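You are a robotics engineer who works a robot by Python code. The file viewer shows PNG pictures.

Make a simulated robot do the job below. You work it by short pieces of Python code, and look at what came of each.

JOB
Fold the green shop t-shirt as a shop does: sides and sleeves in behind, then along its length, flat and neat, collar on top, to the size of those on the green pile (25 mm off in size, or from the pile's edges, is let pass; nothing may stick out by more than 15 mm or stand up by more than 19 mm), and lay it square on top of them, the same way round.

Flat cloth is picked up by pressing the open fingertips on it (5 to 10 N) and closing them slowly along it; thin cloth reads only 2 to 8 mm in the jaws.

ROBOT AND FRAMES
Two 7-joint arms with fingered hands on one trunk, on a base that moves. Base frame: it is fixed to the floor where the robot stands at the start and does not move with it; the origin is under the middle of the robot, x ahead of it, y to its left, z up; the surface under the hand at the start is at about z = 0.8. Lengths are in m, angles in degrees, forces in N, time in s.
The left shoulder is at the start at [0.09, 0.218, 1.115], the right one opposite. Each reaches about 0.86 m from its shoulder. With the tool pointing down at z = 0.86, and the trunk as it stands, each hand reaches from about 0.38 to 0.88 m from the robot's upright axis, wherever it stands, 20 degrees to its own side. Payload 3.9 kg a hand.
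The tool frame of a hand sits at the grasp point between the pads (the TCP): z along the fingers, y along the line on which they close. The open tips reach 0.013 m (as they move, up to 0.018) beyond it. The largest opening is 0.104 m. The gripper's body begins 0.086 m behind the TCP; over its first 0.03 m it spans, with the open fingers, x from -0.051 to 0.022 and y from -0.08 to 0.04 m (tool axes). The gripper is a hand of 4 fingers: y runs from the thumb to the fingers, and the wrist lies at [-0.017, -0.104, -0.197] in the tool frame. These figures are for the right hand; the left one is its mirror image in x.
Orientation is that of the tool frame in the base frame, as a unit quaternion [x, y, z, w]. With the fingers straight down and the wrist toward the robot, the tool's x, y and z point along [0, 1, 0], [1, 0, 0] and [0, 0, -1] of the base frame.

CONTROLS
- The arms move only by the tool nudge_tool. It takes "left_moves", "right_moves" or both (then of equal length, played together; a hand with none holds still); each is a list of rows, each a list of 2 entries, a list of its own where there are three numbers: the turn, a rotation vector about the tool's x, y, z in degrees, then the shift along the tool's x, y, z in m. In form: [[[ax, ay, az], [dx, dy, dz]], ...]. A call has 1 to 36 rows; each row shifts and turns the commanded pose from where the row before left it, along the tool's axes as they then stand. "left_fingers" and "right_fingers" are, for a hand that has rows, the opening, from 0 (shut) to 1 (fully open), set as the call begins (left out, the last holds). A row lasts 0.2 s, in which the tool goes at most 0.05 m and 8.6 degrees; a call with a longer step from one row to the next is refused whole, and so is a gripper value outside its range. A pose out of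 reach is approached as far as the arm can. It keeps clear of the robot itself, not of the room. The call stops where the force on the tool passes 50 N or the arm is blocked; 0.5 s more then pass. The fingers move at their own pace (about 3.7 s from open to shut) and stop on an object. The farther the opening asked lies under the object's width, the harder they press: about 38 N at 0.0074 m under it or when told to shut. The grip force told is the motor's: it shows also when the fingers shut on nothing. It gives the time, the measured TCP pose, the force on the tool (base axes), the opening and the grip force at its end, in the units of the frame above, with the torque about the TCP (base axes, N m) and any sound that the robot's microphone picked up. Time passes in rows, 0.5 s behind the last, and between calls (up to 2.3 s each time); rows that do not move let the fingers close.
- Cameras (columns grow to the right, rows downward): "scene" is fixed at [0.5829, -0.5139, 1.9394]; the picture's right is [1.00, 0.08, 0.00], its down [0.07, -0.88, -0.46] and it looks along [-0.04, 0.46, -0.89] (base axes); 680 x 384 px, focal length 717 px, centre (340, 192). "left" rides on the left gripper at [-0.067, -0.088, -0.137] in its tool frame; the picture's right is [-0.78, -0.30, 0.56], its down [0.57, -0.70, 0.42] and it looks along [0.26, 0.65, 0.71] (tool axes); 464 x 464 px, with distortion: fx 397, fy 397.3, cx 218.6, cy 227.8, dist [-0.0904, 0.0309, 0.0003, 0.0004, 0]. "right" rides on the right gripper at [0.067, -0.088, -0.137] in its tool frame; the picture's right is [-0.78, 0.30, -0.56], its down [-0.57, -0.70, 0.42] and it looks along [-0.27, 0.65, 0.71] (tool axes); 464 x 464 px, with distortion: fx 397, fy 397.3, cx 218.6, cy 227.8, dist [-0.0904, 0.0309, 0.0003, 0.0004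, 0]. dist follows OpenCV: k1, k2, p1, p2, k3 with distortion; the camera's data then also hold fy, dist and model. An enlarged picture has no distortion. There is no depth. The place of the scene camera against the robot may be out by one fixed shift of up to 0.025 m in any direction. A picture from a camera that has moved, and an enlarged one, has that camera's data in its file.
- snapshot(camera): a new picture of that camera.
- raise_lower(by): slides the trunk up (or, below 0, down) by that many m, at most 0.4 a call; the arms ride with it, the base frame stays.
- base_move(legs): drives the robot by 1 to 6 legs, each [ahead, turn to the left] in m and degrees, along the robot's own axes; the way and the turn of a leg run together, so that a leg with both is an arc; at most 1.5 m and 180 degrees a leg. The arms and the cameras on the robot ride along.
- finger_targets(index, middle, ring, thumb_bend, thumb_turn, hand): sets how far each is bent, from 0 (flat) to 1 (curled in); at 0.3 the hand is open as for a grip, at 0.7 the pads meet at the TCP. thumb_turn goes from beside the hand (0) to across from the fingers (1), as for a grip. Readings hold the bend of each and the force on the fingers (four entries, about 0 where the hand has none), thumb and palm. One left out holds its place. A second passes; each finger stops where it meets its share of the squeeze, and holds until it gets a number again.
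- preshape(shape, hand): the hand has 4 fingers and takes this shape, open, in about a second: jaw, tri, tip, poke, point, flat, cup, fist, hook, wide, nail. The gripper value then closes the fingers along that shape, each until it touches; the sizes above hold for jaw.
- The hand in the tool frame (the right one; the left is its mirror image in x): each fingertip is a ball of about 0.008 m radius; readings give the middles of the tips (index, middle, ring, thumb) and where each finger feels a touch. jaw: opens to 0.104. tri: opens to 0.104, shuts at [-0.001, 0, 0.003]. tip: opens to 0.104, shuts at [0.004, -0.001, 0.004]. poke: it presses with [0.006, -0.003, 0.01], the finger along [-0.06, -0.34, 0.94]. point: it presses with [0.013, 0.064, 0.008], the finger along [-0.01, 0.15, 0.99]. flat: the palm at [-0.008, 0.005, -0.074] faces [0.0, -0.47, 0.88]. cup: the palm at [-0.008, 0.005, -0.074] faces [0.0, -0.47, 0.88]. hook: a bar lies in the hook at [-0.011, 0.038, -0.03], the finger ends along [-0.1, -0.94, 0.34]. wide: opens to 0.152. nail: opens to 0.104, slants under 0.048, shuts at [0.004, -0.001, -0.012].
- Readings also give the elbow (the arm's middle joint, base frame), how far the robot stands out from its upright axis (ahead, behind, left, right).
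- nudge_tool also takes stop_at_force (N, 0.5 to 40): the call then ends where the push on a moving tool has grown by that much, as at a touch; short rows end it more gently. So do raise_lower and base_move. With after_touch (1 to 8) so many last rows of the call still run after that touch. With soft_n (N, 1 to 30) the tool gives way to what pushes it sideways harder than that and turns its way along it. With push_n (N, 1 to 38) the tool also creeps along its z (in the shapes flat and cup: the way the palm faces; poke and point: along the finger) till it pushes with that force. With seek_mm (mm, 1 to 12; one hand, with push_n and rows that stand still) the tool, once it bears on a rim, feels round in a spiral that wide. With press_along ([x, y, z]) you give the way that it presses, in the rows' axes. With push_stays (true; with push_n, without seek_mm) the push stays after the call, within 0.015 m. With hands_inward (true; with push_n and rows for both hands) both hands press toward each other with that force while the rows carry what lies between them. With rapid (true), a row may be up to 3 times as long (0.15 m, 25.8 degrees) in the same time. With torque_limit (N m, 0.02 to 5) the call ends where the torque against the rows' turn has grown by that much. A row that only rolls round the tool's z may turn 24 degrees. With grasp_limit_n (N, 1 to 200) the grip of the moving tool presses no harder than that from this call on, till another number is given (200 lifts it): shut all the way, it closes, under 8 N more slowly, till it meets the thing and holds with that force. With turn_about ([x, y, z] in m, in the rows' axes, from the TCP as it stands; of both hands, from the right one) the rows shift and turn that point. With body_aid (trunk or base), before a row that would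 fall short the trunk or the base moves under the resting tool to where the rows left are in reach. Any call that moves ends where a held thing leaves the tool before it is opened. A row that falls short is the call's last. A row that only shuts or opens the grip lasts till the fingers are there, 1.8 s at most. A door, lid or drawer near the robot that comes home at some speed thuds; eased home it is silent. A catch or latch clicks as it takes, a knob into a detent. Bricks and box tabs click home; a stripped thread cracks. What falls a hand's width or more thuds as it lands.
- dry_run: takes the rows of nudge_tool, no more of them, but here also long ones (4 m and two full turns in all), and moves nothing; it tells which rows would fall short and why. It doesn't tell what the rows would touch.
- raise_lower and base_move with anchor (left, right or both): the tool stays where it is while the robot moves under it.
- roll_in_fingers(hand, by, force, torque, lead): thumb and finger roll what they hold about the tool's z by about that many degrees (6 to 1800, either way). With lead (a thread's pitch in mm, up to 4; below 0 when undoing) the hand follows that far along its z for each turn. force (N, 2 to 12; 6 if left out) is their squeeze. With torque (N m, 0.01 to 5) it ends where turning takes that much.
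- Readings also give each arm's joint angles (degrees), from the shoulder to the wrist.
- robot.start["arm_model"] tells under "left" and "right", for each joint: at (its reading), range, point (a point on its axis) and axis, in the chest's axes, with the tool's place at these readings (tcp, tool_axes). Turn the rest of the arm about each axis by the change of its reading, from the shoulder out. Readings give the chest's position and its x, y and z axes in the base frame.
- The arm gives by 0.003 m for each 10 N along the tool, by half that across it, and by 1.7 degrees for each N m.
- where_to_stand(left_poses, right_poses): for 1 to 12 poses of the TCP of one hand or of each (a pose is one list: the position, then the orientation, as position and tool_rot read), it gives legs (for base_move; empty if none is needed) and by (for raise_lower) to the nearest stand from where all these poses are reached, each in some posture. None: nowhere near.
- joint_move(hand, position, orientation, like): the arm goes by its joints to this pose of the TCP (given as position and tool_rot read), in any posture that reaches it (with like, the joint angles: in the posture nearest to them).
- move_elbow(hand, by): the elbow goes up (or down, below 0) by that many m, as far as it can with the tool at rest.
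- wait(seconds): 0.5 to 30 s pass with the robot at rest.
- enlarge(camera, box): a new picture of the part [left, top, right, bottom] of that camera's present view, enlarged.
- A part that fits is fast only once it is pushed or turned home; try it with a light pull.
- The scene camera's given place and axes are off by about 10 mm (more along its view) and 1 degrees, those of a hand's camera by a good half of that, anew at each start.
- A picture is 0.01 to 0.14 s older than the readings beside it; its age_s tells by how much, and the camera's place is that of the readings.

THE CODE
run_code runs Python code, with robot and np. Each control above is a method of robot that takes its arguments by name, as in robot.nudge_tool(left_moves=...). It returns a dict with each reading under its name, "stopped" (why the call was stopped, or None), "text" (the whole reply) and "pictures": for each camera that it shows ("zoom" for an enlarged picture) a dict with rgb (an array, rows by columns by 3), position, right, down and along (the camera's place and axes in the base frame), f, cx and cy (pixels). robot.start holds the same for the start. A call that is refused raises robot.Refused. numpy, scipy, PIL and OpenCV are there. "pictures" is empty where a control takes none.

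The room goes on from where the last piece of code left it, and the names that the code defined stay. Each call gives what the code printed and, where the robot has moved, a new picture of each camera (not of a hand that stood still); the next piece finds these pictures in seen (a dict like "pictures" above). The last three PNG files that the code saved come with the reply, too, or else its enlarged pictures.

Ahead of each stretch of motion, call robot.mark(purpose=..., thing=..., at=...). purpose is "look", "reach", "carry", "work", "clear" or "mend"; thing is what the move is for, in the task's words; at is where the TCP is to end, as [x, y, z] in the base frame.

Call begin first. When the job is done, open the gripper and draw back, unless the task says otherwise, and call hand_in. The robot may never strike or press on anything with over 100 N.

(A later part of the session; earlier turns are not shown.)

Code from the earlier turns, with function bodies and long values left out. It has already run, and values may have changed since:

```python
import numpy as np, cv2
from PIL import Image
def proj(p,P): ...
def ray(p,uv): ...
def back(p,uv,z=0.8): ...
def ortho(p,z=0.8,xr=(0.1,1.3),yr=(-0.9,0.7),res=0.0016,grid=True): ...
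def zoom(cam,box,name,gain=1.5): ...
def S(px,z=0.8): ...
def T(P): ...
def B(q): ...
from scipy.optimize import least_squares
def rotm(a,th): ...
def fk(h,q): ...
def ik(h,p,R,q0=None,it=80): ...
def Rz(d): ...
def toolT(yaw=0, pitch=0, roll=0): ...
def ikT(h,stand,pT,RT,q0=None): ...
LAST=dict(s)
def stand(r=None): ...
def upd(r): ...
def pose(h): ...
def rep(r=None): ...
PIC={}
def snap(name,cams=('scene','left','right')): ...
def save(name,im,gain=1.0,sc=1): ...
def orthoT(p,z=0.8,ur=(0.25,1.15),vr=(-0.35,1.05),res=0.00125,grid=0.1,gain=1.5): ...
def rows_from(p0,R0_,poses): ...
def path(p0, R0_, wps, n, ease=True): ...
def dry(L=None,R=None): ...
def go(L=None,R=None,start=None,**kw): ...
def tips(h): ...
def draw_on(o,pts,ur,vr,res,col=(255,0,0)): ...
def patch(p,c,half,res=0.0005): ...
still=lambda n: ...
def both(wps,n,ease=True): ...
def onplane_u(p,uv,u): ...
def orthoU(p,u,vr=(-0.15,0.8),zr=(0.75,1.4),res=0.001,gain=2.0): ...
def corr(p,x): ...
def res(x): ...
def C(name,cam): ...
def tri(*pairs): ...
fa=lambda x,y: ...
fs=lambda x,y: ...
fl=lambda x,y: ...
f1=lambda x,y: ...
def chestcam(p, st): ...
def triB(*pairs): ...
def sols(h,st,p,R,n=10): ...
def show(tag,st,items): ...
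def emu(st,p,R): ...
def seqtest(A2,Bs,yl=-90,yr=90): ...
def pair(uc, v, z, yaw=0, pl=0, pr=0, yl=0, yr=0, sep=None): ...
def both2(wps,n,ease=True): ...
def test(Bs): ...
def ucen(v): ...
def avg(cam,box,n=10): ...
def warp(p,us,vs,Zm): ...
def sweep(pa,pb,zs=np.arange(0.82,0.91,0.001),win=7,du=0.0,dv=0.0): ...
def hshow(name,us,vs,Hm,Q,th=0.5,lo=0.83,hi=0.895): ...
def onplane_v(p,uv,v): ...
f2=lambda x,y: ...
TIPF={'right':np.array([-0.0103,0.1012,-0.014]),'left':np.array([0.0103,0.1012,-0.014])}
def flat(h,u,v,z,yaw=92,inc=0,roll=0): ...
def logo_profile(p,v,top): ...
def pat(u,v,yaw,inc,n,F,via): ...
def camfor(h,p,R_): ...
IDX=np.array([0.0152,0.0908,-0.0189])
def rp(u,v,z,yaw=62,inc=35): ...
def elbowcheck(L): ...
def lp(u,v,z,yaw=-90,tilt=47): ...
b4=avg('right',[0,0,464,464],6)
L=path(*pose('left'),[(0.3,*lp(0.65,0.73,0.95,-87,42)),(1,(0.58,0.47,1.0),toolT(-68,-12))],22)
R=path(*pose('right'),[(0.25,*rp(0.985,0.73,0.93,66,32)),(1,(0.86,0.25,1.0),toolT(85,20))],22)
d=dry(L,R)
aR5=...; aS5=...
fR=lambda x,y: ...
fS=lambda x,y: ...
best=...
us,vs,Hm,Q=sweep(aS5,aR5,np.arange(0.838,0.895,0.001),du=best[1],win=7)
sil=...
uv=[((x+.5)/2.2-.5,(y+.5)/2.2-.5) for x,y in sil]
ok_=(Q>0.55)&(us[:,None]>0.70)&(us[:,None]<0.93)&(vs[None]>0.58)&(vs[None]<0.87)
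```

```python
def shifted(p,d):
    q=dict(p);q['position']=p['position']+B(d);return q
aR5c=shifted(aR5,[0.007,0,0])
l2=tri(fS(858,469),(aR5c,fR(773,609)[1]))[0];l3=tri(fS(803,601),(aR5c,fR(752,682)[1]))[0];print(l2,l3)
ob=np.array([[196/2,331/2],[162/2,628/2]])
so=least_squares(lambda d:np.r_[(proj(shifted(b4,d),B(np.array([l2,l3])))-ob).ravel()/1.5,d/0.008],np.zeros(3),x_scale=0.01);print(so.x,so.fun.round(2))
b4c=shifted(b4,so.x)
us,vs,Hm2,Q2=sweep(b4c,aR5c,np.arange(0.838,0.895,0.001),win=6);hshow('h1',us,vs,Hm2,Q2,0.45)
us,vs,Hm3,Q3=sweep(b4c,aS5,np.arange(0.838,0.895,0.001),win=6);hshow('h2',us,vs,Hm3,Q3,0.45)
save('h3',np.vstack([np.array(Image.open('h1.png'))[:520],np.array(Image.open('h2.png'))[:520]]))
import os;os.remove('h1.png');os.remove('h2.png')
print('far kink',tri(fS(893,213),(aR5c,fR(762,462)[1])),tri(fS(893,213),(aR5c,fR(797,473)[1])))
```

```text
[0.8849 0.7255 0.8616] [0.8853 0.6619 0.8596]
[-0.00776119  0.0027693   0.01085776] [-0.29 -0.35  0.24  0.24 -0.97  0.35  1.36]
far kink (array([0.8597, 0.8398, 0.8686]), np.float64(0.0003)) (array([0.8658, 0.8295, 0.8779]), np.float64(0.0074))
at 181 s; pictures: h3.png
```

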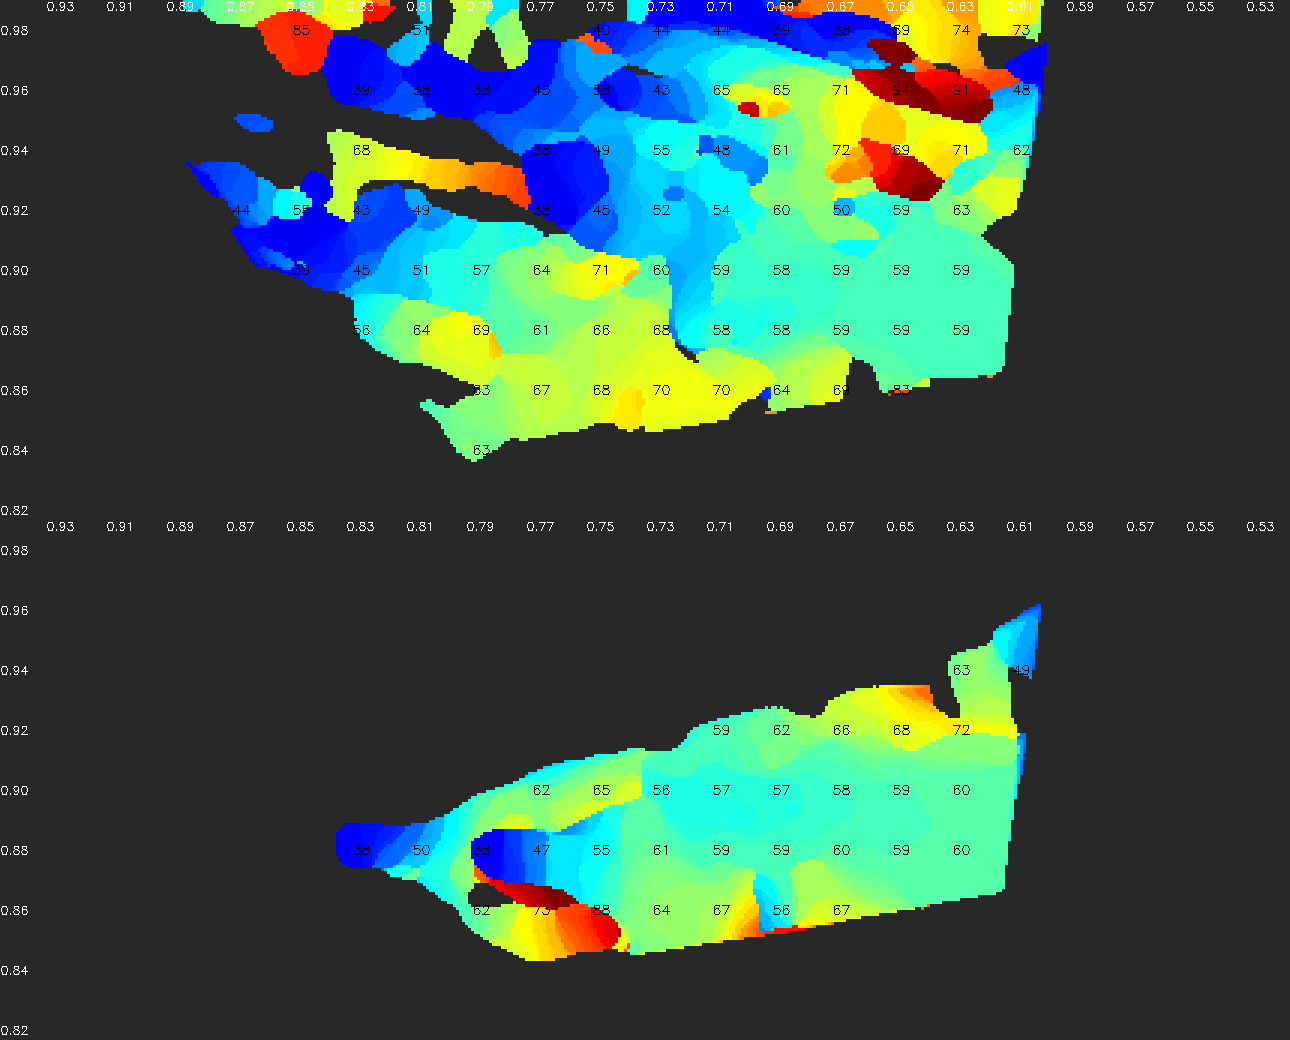

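```python
save('o2',np.vstack([orthoT(b4c,z,(0.87,1.0),(0.62,0.94),0.0003,0.01,2.4) for z in(0.85,0.858)]))
robot.mark(purpose='work',thing='green shop t-shirt',at=B(flat('right',0.709,0.828,0.845,108,7)[0]).tolist())
R=path(*pose('right'),[(0.4,*flat('right',0.80,0.66,0.97,98,8)),(0.8,*flat('right',0.709,0.825,0.90,108,7)),(1,*flat('right',0.709,0.828,0.845,108,7))],24)
d=dry(None,R)
if 'every row' in d['text']:
    r=go(None,R)
    if not r['stopped']:
        r=upd(robot.nudge_tool(right_moves=still(12),push_n=13));rep();print(tips('right').round(3).tolist());snap('pat5')
```

```text
every row is in reach
right fingertips at the last pose, as now bent (base frame): [[0.96, 0.453, 0.857], [0.989, 0.462, 0.856], [1.015, 0.448, 0.858], [0.931, 0.411, 0.865]]
t 186.8 stopped None stand [ 0.259  0.42  37.6    1.216]
left [0.5793 0.4705 1.    ] z [-0.08  0.19 -0.98] y [ 0.37 -0.91 -0.21] F [ 0.3 -0.2 -0.4] w 0.0287 g 0.0 elb [0.41 0.84 1.26] q [92, 29, -80, 126, 86, -57, 12]
right [0.7257 0.7388 0.8011] z [-0.12  0.34 -0.93] y [-0.29  0.89  0.36] F [-0.1 -0.3  1.6] w 0.0 g 0.1 elb [0.66 0.26 1.01] q [27, 37, -42, 93, 85, -41, -48]
t 189.7 stopped None stand [ 0.259  0.42  37.6    1.216]
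left [0.5783 0.4699 1.    ] z [-0.08  0.19 -0.98] y [ 0.37 -0.91 -0.21] F [ 0.4 -0.1 -0.2] w 0.0287 g 0.0 elb [0.41 0.84 1.26] q [92, 29, -80, 126, 86, -57, 12]
right [0.7257 0.7397 0.7927] z [-0.12  0.37 -0.92] y [-0.29  0.87  0.39] F [-0.4  2.4 13.3] w 0.0961 g 0.1 elb [0.66 0.27 1.01] q [26, 36, -41, 91, 88, -40, -52]
[[0.685, 0.808, 0.851], [0.708, 0.828, 0.852], [0.738, 0.828, 0.853], [0.678, 0.759, 0.858]]
at 190 s; pictures: scene, right, o2.png
```

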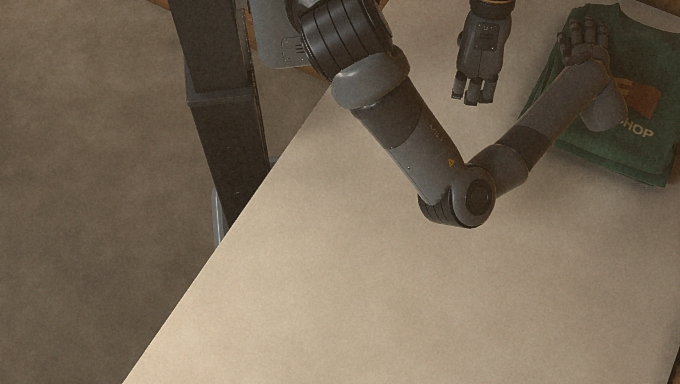

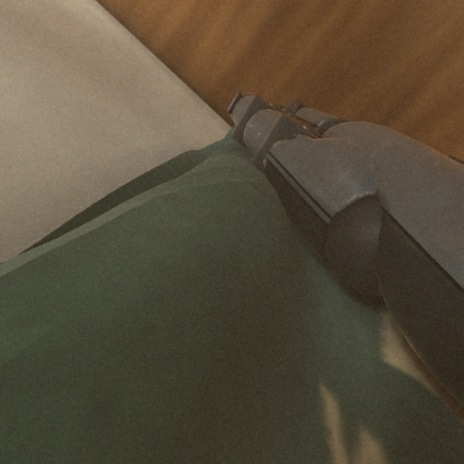

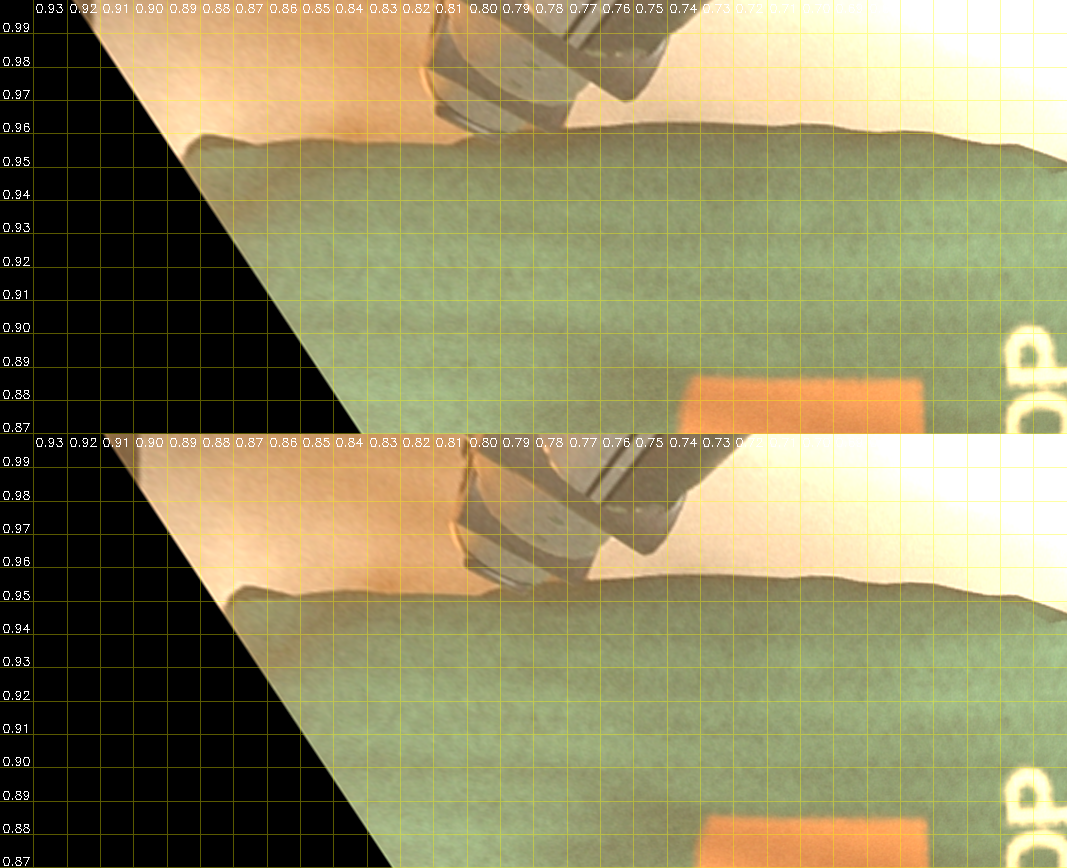

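```python
rep()
```

```text
t 189.7 stopped None stand [ 0.259  0.42  37.6    1.216]
left [0.5783 0.4699 1.    ] z [-0.08  0.19 -0.98] y [ 0.37 -0.91 -0.21] F [ 0.4 -0.1 -0.2] w 0.0287 g 0.0 elb [0.41 0.84 1.26] q [92, 29, -80, 126, 86, -57, 12]
right [0.7257 0.7397 0.7927] z [-0.12  0.37 -0.92] y [-0.29  0.87  0.39] F [-0.4  2.4 13.3] w 0.0961 g 0.1 elb [0.66 0.27 1.01] q [26, 36, -41, 91, 88, -40, -52]
at 190 s; pictures: none, as the robot has not moved
```

```python
p1,R1=flat('right',0.71,0.825,0.895,108,7)
pe=np.array([0.86,0.25,1.0]);Re=toolT(85,20)
print(p1)
W=path(*pose('right'),[(0.17,p1,R1),(0.35,p1+np.array([0.02,-0.05,0.09]),toolT(102,20)),(0.62,np.array([0.83,0.50,1.03]),toolT(92,15)),(1,pe,Re)],26)
r=dry(R=W)
```

```text
[0.72782249 0.7368165  0.85350697]
every row is in reach
right fingertips at the last pose, as now bent (base frame): [[0.914, -0.044, 1.062], [0.943, -0.047, 1.062], [0.963, -0.069, 1.062], [0.873, -0.07, 1.071]]
at 190 s; pictures: scene
```

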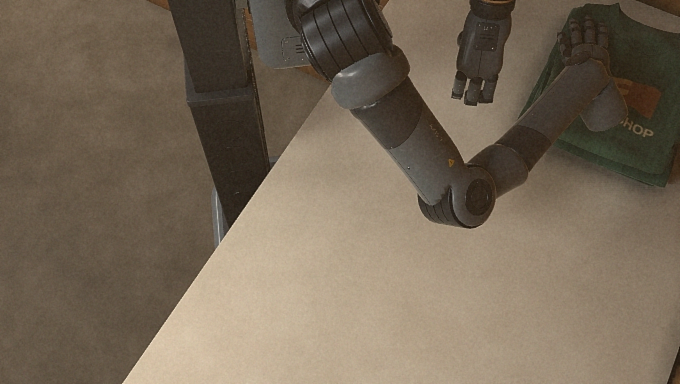

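```python
robot.mark(purpose='clear',thing='green shop t-shirt',at=B(pe).tolist())
r=go(R=W)
snap('fin1')
aS=avg('scene',[505,0,680,190],14);aR=avg('right',[10,10,240,240],14)
us,vs,Hm,Q=sweep(aS,aR,np.arange(0.838,0.895,0.001),du=-0.007)
hshow('h',us,vs,Hm,Q)
save('aS',aS['rgb'],2.2);save('aR',aR['rgb'],2.0)
```

```text
t 196.0 stopped None stand [ 0.259  0.42  37.6    1.215]
left [0.5797 0.4706 0.9997] z [-0.08  0.19 -0.98] y [ 0.37 -0.91 -0.21] F [ 0.3 -0.1 -0.3] w 0.0287 g 0.0 elb [0.41 0.84 1.26] q [92, 29, -80, 126, 86, -57, 12]
right [0.8582 0.255  1.0099] z [ 0.03  0.3  -0.95] y [0.08 0.95 0.3 ] F [-0.  -0.1 -0.1] w 0.0961 g 0.1 elb [0.52 0.03 1.1 ] q [-31, 57, 48, 109, 115, -81, -57]
at 196 s; pictures: scene, right, h.png, aS.png, aR.png
```

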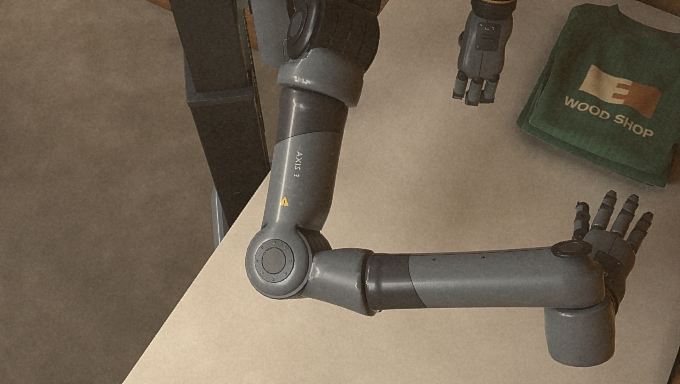

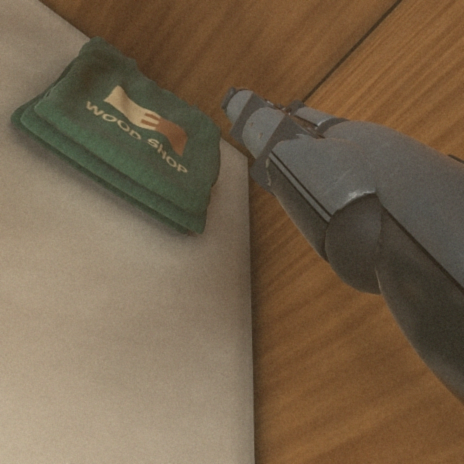

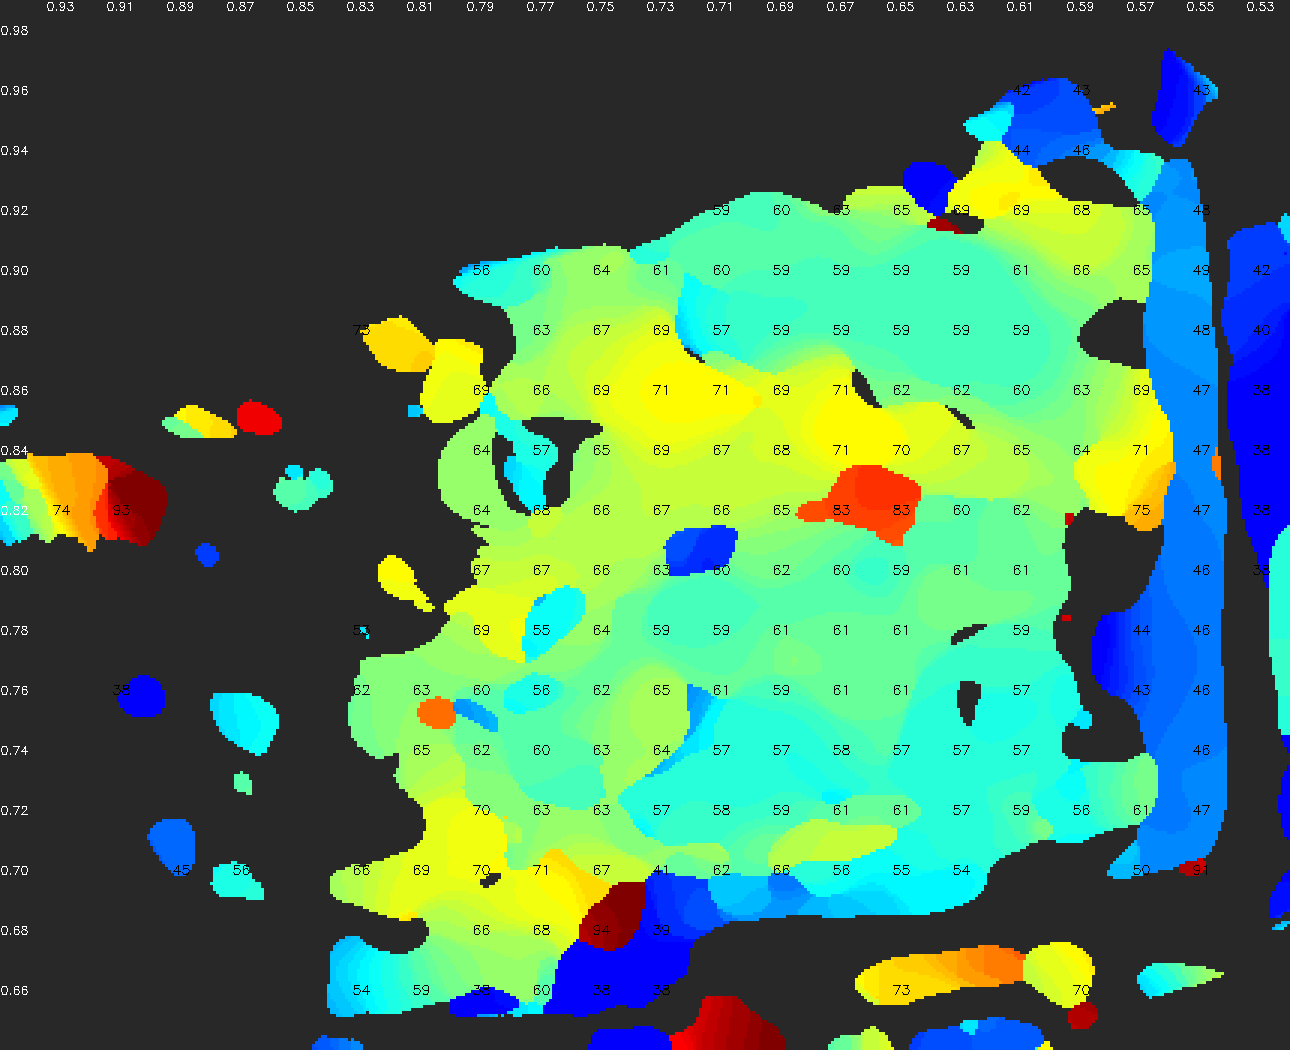

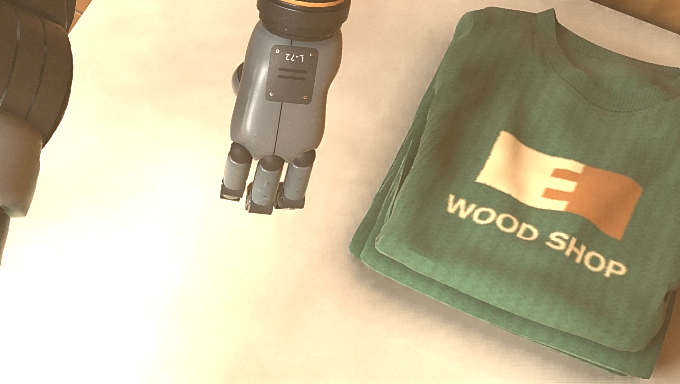

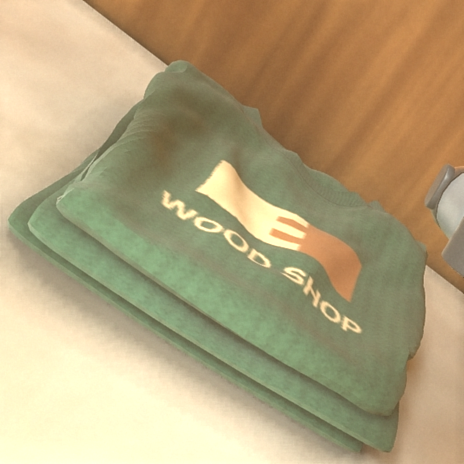

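```python
aN=avg('scene',[530,0,650,80],14)
save('near',orthoT(aN,0.85,(0.63,0.78),(0.62,0.94),0.0003,0.01,2.2))
aA=avg('scene',[505,0,680,190],14)
save('all',orthoT(aA,0.857,(0.63,1.0),(0.50,0.95),0.0005,0.05,2.2))
zr=avg('right',[60,25,160,125],14)
save('zr',zr['rgb'],2.4,2)
```

```text
at 196 s; pictures: near.png, all.png, zr.png
```

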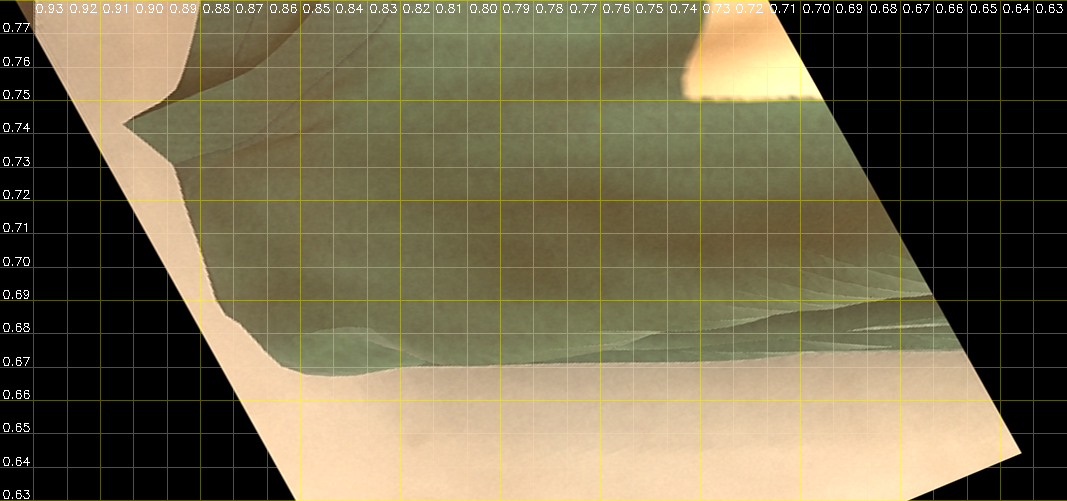

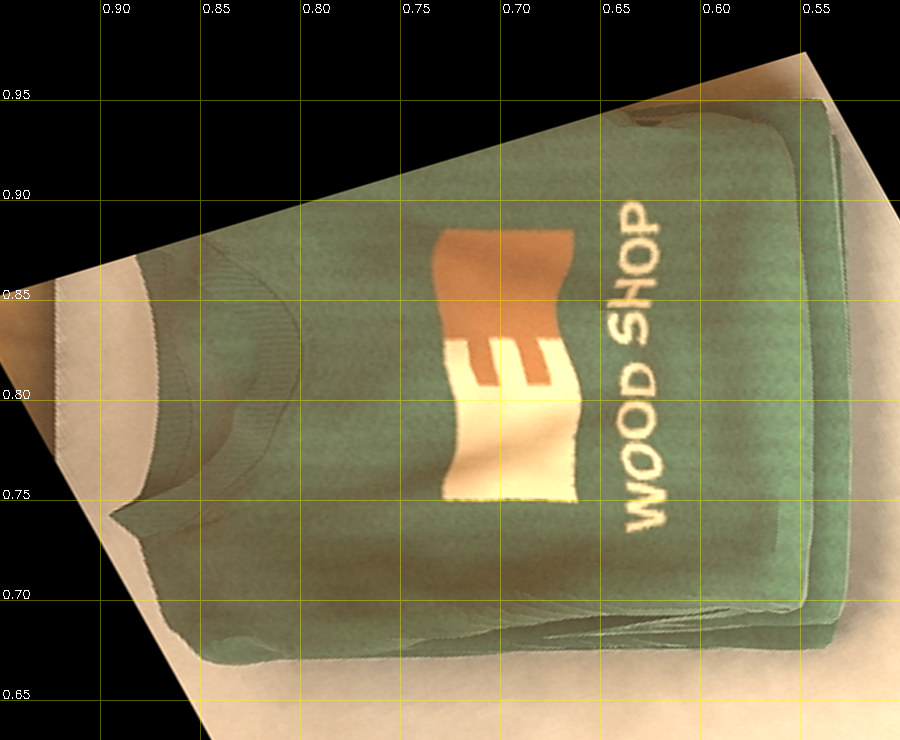

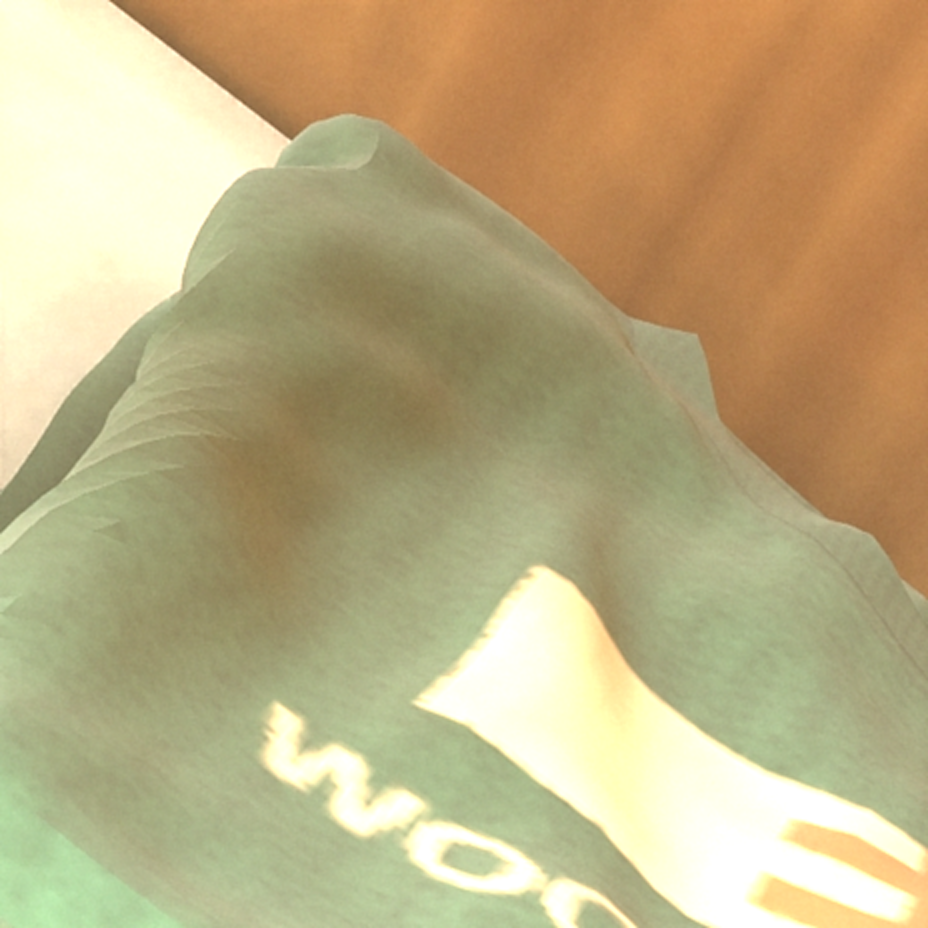

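```python
aF=avg('right',[150,80,250,245],14) if False else avg('right',[120,90,270,240],14)
save('farz',aF['rgb'],2.4,2)
print('cam',T(np.array(aF['position'])))
o1=orthoT(aR,0.857,(0.63,1.0),(0.50,0.95),0.0005,0.05,2.2)
save('allR',o1)
o2=orthoT(aF,0.853,(0.90,1.0),(0.50,0.95),0.0004,0.01,2.4)
save('farR',o2)
```

```text
cam [0.78420079 0.12683629 1.11233505]
at 196 s; pictures: farz.png, allR.png, farR.png
```

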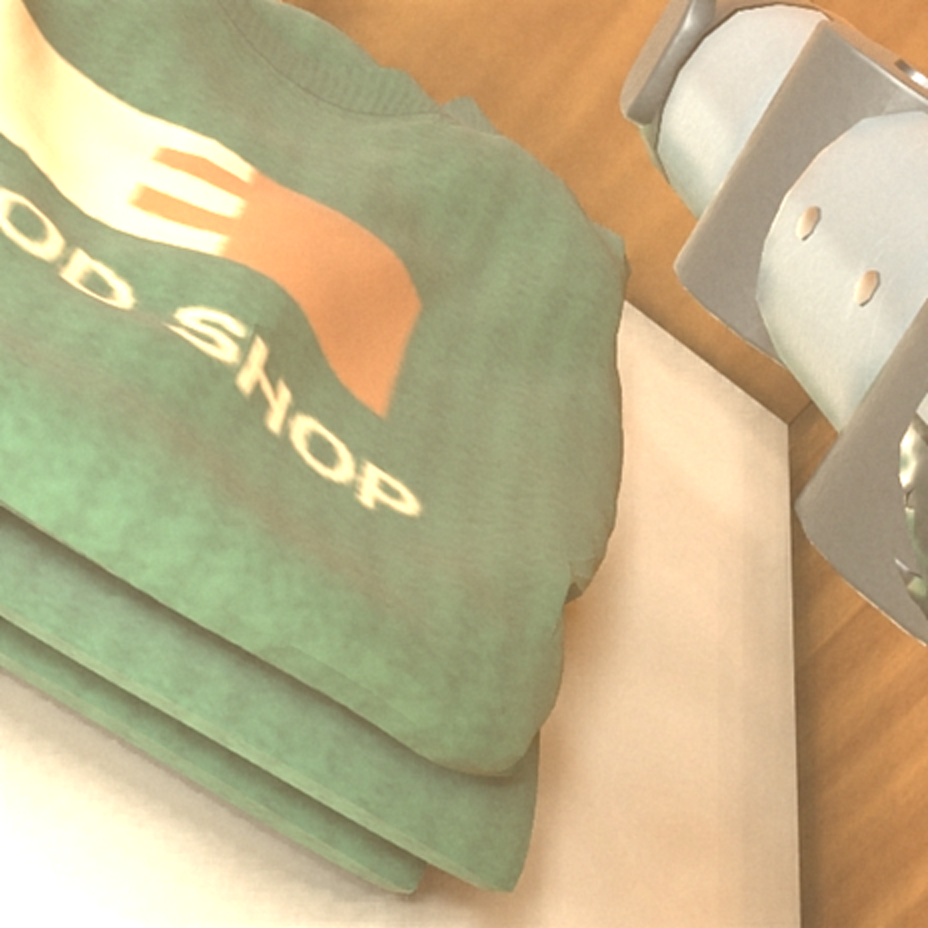

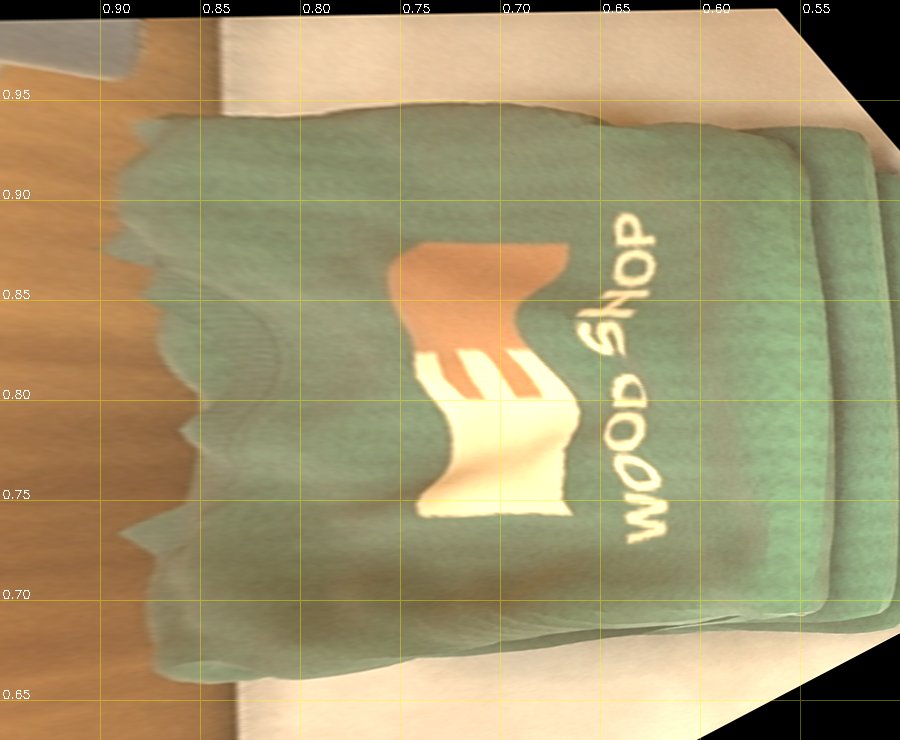

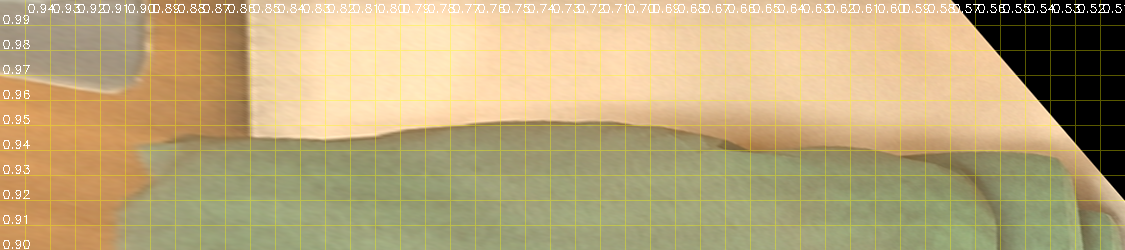

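```python
print(list(PIC.keys()))
print('IDX',IDX,'TIPF',TIPF)
tp=np.array(LAST['right_fingertips']);print(tp)
for q in [(0.981,0.735,0.85),(0.952,0.735,0.85),(0.948,0.855,0.85)]:
    p,R_=rp(*q)
    print(q,'tcp',p.round(3),'tips',(p+tp@R_.T).round(3).tolist(),'palm',(p+R_@np.array([-0.008,0.005,-0.074])).round(3),'cam',(p+R_@np.array([0.067,-0.088,-0.137])).round(3))
```

```text
['turn1', 'A', 'hov', 'press', 'pinch', 'hang', 'ph1', 'start', 'ph2', 'ph3', 'rel1', 'A2', 'hov2', 'press2', 'pinch2', 'lift2', 'hang2', 'B', 'top', 'lay1', 'lay2', 'lay3', 'rel2', 'm1', 'pat1', 'pat1up', 'pat2', 'pat3', 'pat4', 'm2', 'tk0', 'tk1', 'tk2', 'tk3', 'tk4', 'm3', 'pat5', 'fin1']
IDX [ 0.0152  0.0908 -0.0189] TIPF {'right': array([-0.0103,  0.1012, -0.014 ]), 'left': array([ 0.0103,  0.1012, -0.014 ])}
[[ 0.0168  0.0945 -0.0237]
 [-0.0103  0.1063 -0.0191]
 [-0.0381  0.0944 -0.0199]
 [ 0.042   0.0565 -0.0474]]
(0.981, 0.735, 0.85) tcp [0.951 0.646 0.842] tips [[0.982, 0.74, 0.854], [1.011, 0.737, 0.848], [1.03, 0.713, 0.851], [0.943, 0.721, 0.882]] palm [0.965 0.655 0.915] cam [0.859 0.615 0.989]
(0.952, 0.735, 0.85) tcp [0.922 0.646 0.842] tips [[0.953, 0.74, 0.854], [0.982, 0.737, 0.848], [1.001, 0.713, 0.851], [0.914, 0.721, 0.882]] palm [0.936 0.655 0.915] cam [0.83  0.615 0.989]
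(0.948, 0.855, 0.85) tcp [0.918 0.766 0.842] tips [[0.949, 0.86, 0.854], [0.978, 0.857, 0.848], [0.997, 0.833, 0.851], [0.91, 0.841, 0.882]] palm [0.932 0.775 0.915] cam [0.826 0.735 0.989]
at 196 s; pictures: none, as the robot has not moved
```

```python
row1=np.hstack([PIC[k]['right']['rgb'] for k in ['tk0','tk1','tk2']])
row2=np.hstack([PIC[k]['right']['rgb'] for k in ['tk3','tk4','m3']])
save('tks',np.vstack([row1,row2]),1.8)
for k in ['tk0','tk1','tk2','tk3','tk4','m3']:
    print(k,T(np.array(PIC[k]['right']['position'])).round(3))
```

```text
tk0 [0.857 0.724 0.99 ]
tk1 [0.837 0.725 0.988]
tk2 [0.869 0.68  1.023]
tk3 [0.828 0.718 0.986]
tk4 [0.862 0.644 0.994]
m3 [0.779 0.127 1.096]
at 196 s; pictures: tks.png
```

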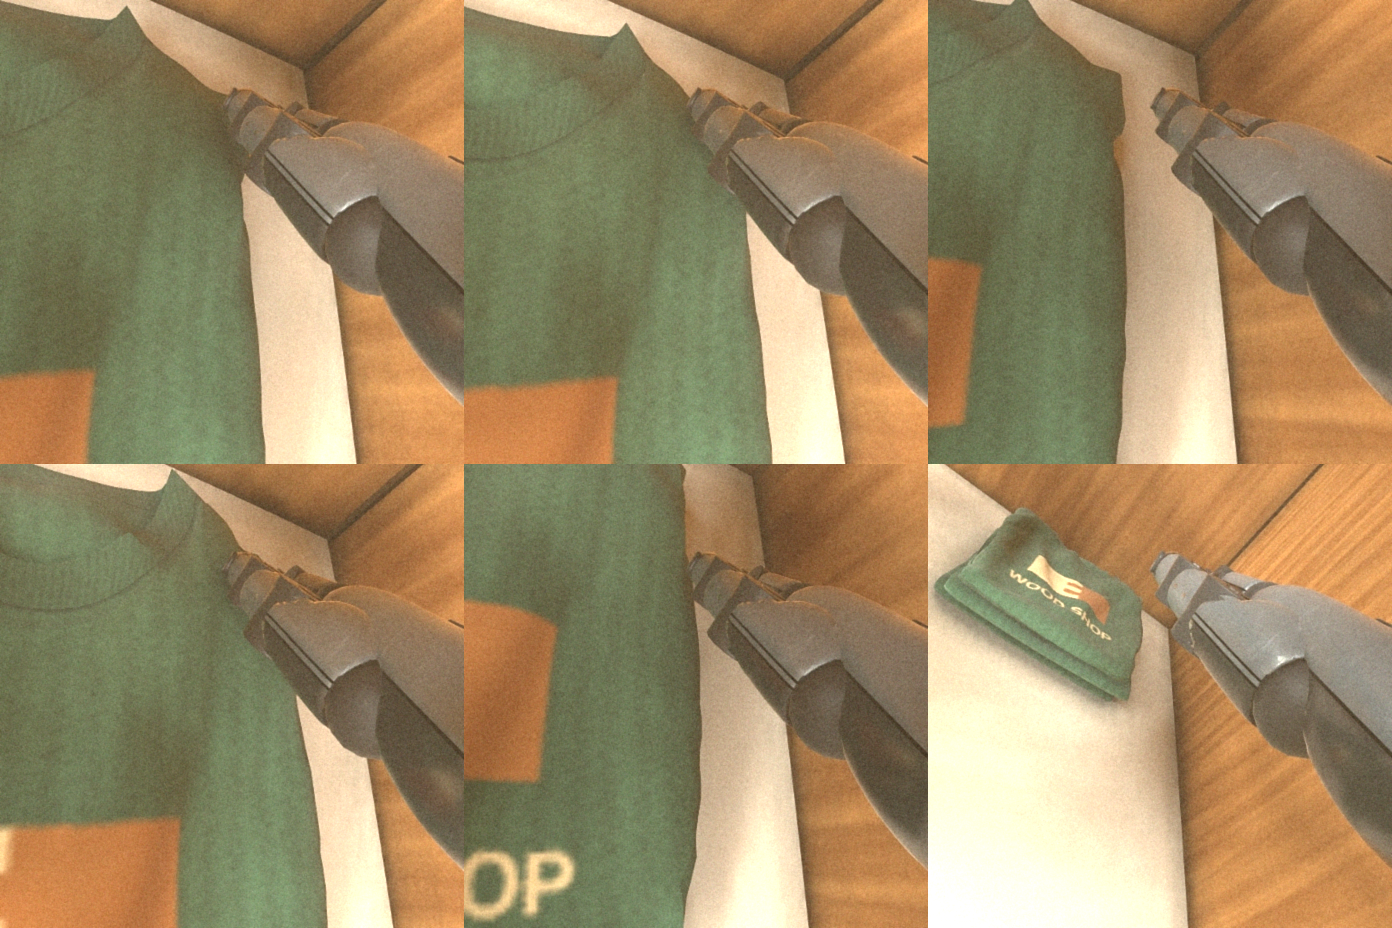

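```python
for k in ['lay3','rel2','m1','pat1','pat1up','pat2','pat3','pat4','m2','pat5','fin1']:
    if 'right' in PIC[k]: print(k,T(np.array(PIC[k]['right']['position'])).round(3))
ims=[]
for k in ['pat1up','tk2','tk4']:
    ims.append(orthoT(C(k,'right'),0.85,(0.90,1.0),(0.50,0.95),0.0004,0.01,2.4))
save('oldfar',np.vstack(ims))
```

```text
lay3 [0.844 0.426 0.896]
rel2 [0.845 0.349 0.998]
m1 [0.771 0.246 1.148]
pat1 [0.832 0.523 0.87 ]
pat1up [0.84  0.549 1.002]
pat2 [0.841 0.643 0.899]
pat3 [0.743 0.631 0.895]
pat4 [0.753 0.543 0.894]
m2 [0.833 0.494 1.27 ]
pat5 [0.703 0.591 0.884]
fin1 [0.78  0.136 1.112]
at 196 s; pictures: oldfar.png
```

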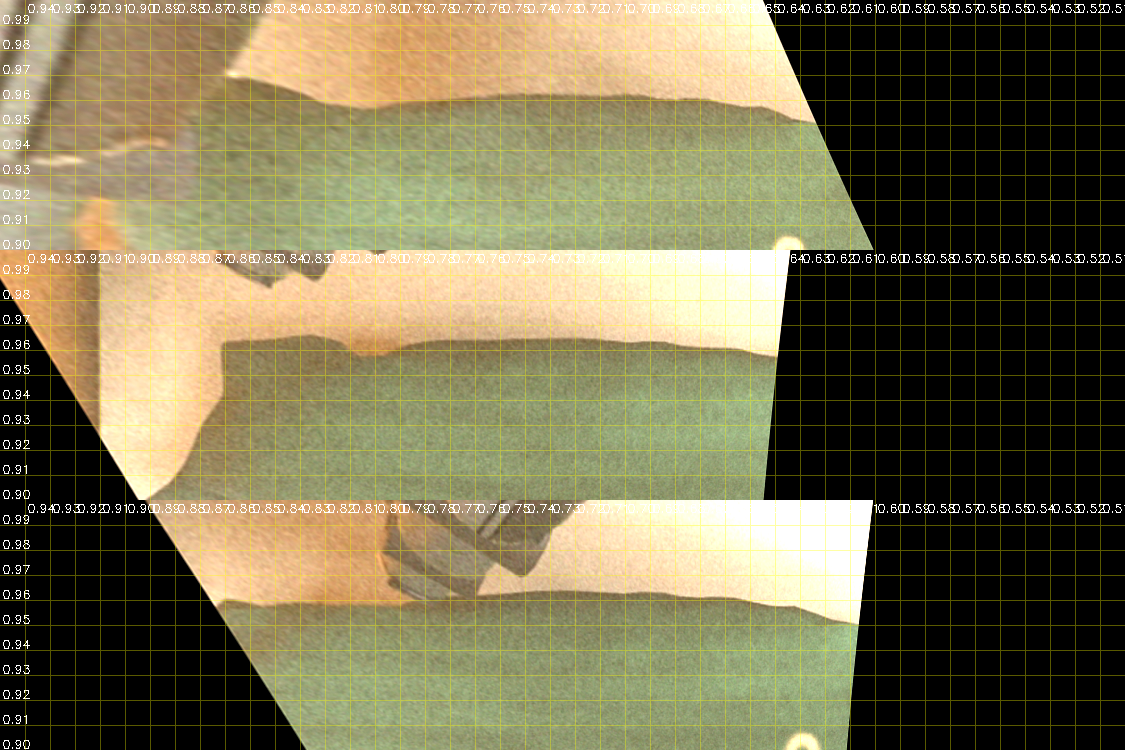

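```python
p4=C('tk4','right');p4['rgb']=p4['rgb'].astype(np.float32)
o=[orthoT(p4,0.86,(0.80,0.99),(0.58,0.93),0.0004,0.05,2.4),orthoT(shifted(aF,np.array([0.009,0,0])),0.86,(0.80,0.99),(0.58,0.93),0.0004,0.05,2.4)]
save('cmp',np.vstack(o))
aG=avg('right',[150,90,230,170],20)
g=aG['rgb'];save('farsh',np.clip((g-g[200:400,100:300].mean((0,1)))*7+128,0,255),1,2)
```

```text
at 196 s; pictures: cmp.png, farsh.png
```

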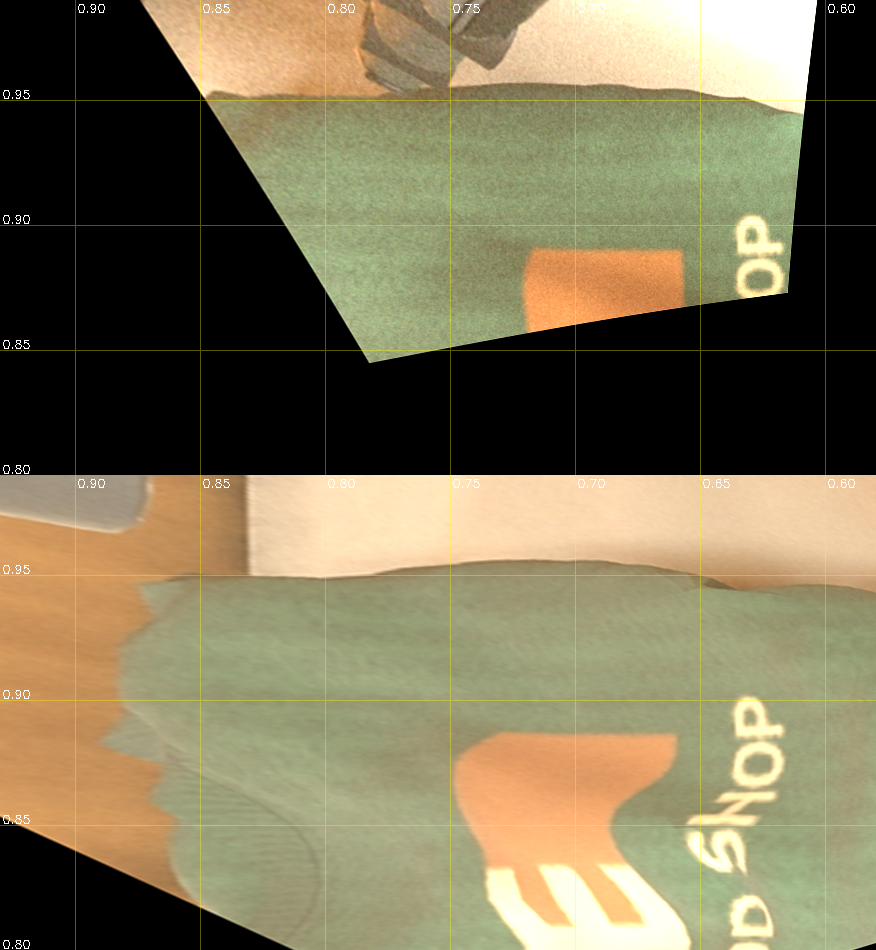

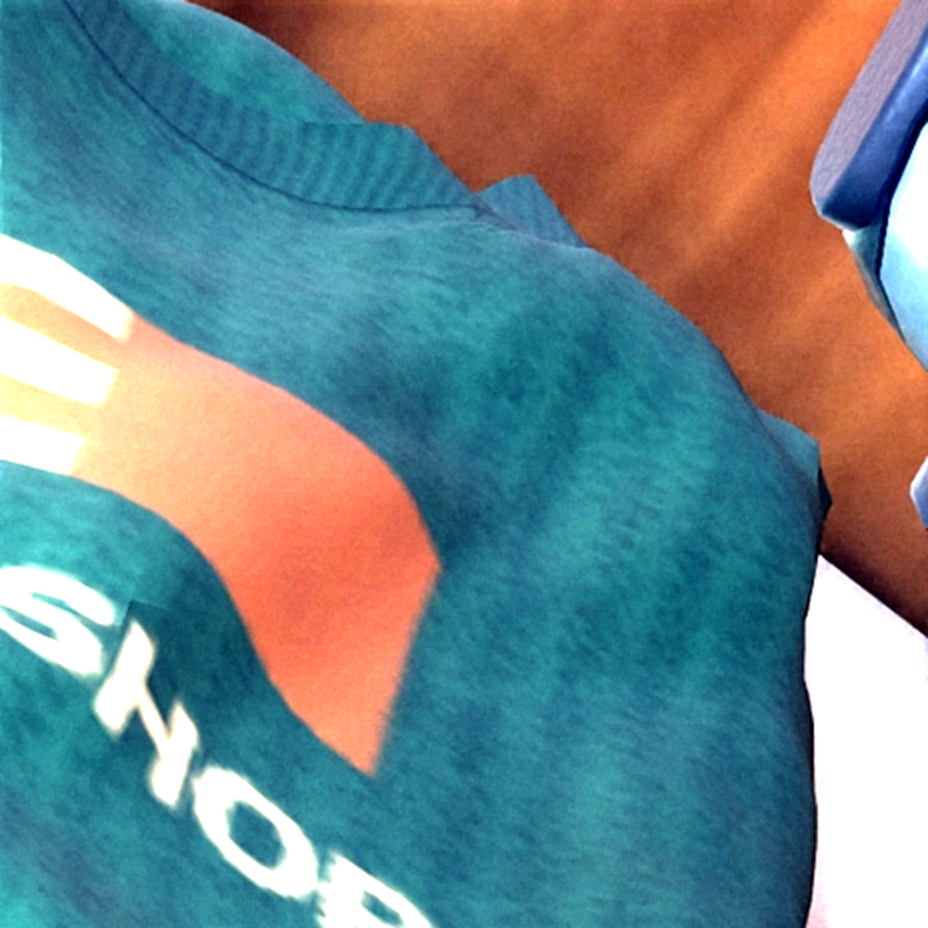

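```python
aG=avg('right',[150,90,230,170],24)
aG2=avg('right',[120,70,200,150],24)
aR1=aR;aS1=aS
ph,Rh=rp(0.985,0.755,0.895)
p0,R0r=pose('right')
W=path(p0,R0r,[(0.55,np.array([0.925,0.48,0.955]),toolT(72,5)),(1,ph,Rh)],15)
r=dry(R=W)
```

```text
every row is in reach
right fingertips at the last pose, as now bent (base frame): [[1.214, 0.282, 0.901], [1.239, 0.266, 0.895], [1.246, 0.238, 0.897], [1.17, 0.28, 0.929]]
at 196 s; pictures: scene, 598_zoom.png, 599_zoom.png, 600_zoom.png
```

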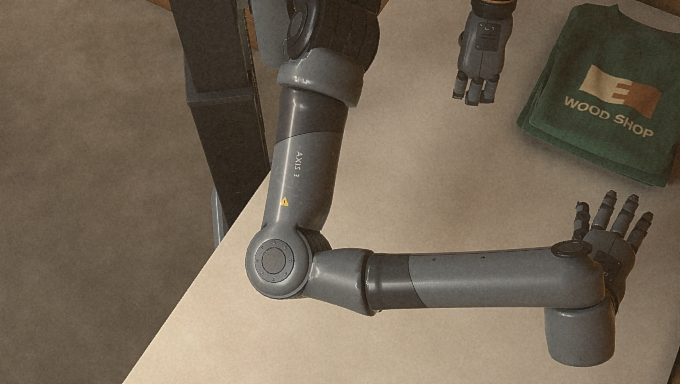

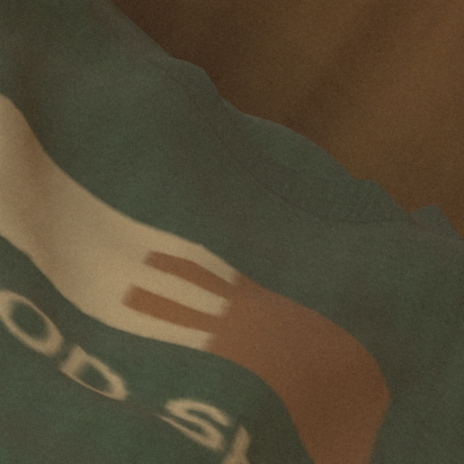

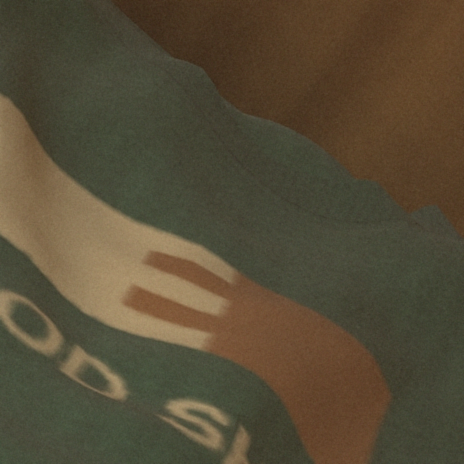

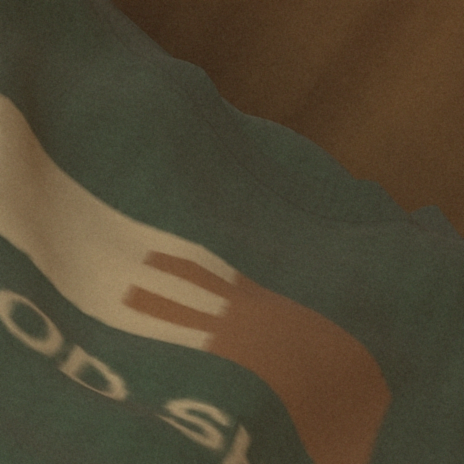

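```python
robot.mark(purpose='reach',thing='green shop t-shirt (far side)',at=B(ph).tolist())
r=go(R=W)
snap('fb0')
bR=avg('right',[0,0,300,300],16)
print(T(np.array(bR['position'])))
o=[orthoT(bR,0.86,(0.80,0.99),(0.58,0.93),0.0004,0.05,2.4),orthoT(shifted(aG,np.array([0.009,0,0])),0.86,(0.80,0.99),(0.58,0.93),0.0004,0.05,2.4)]
save('cmp',np.vstack(o))
print(tips('right').round(3))
```

```text
t 199.9 stopped None stand [ 0.259  0.42  37.6    1.215]
left [0.5798 0.4708 0.9996] z [-0.08  0.19 -0.98] y [ 0.37 -0.91 -0.21] F [ 0.3  0.  -0.3] w 0.0287 g 0.1 elb [0.41 0.84 1.26] q [92, 29, -80, 126, 86, -57, 12]
right [0.9567 0.6672 0.8887] z [-0.06 -0.11 -0.99] y [ 0.47  0.88 -0.12] F [-0.3  0.1 -0.1] w 0.0961 g 0.1 elb [0.72 0.31 1.09] q [47, 42, -41, 75, 58, -62, 6]
[0.86456185 0.62683026 1.03813915]
[[0.987 0.76  0.901]
 [1.016 0.757 0.895]
 [1.035 0.734 0.897]
 [0.949 0.741 0.929]]
at 200 s; pictures: scene, right, cmp.png
```

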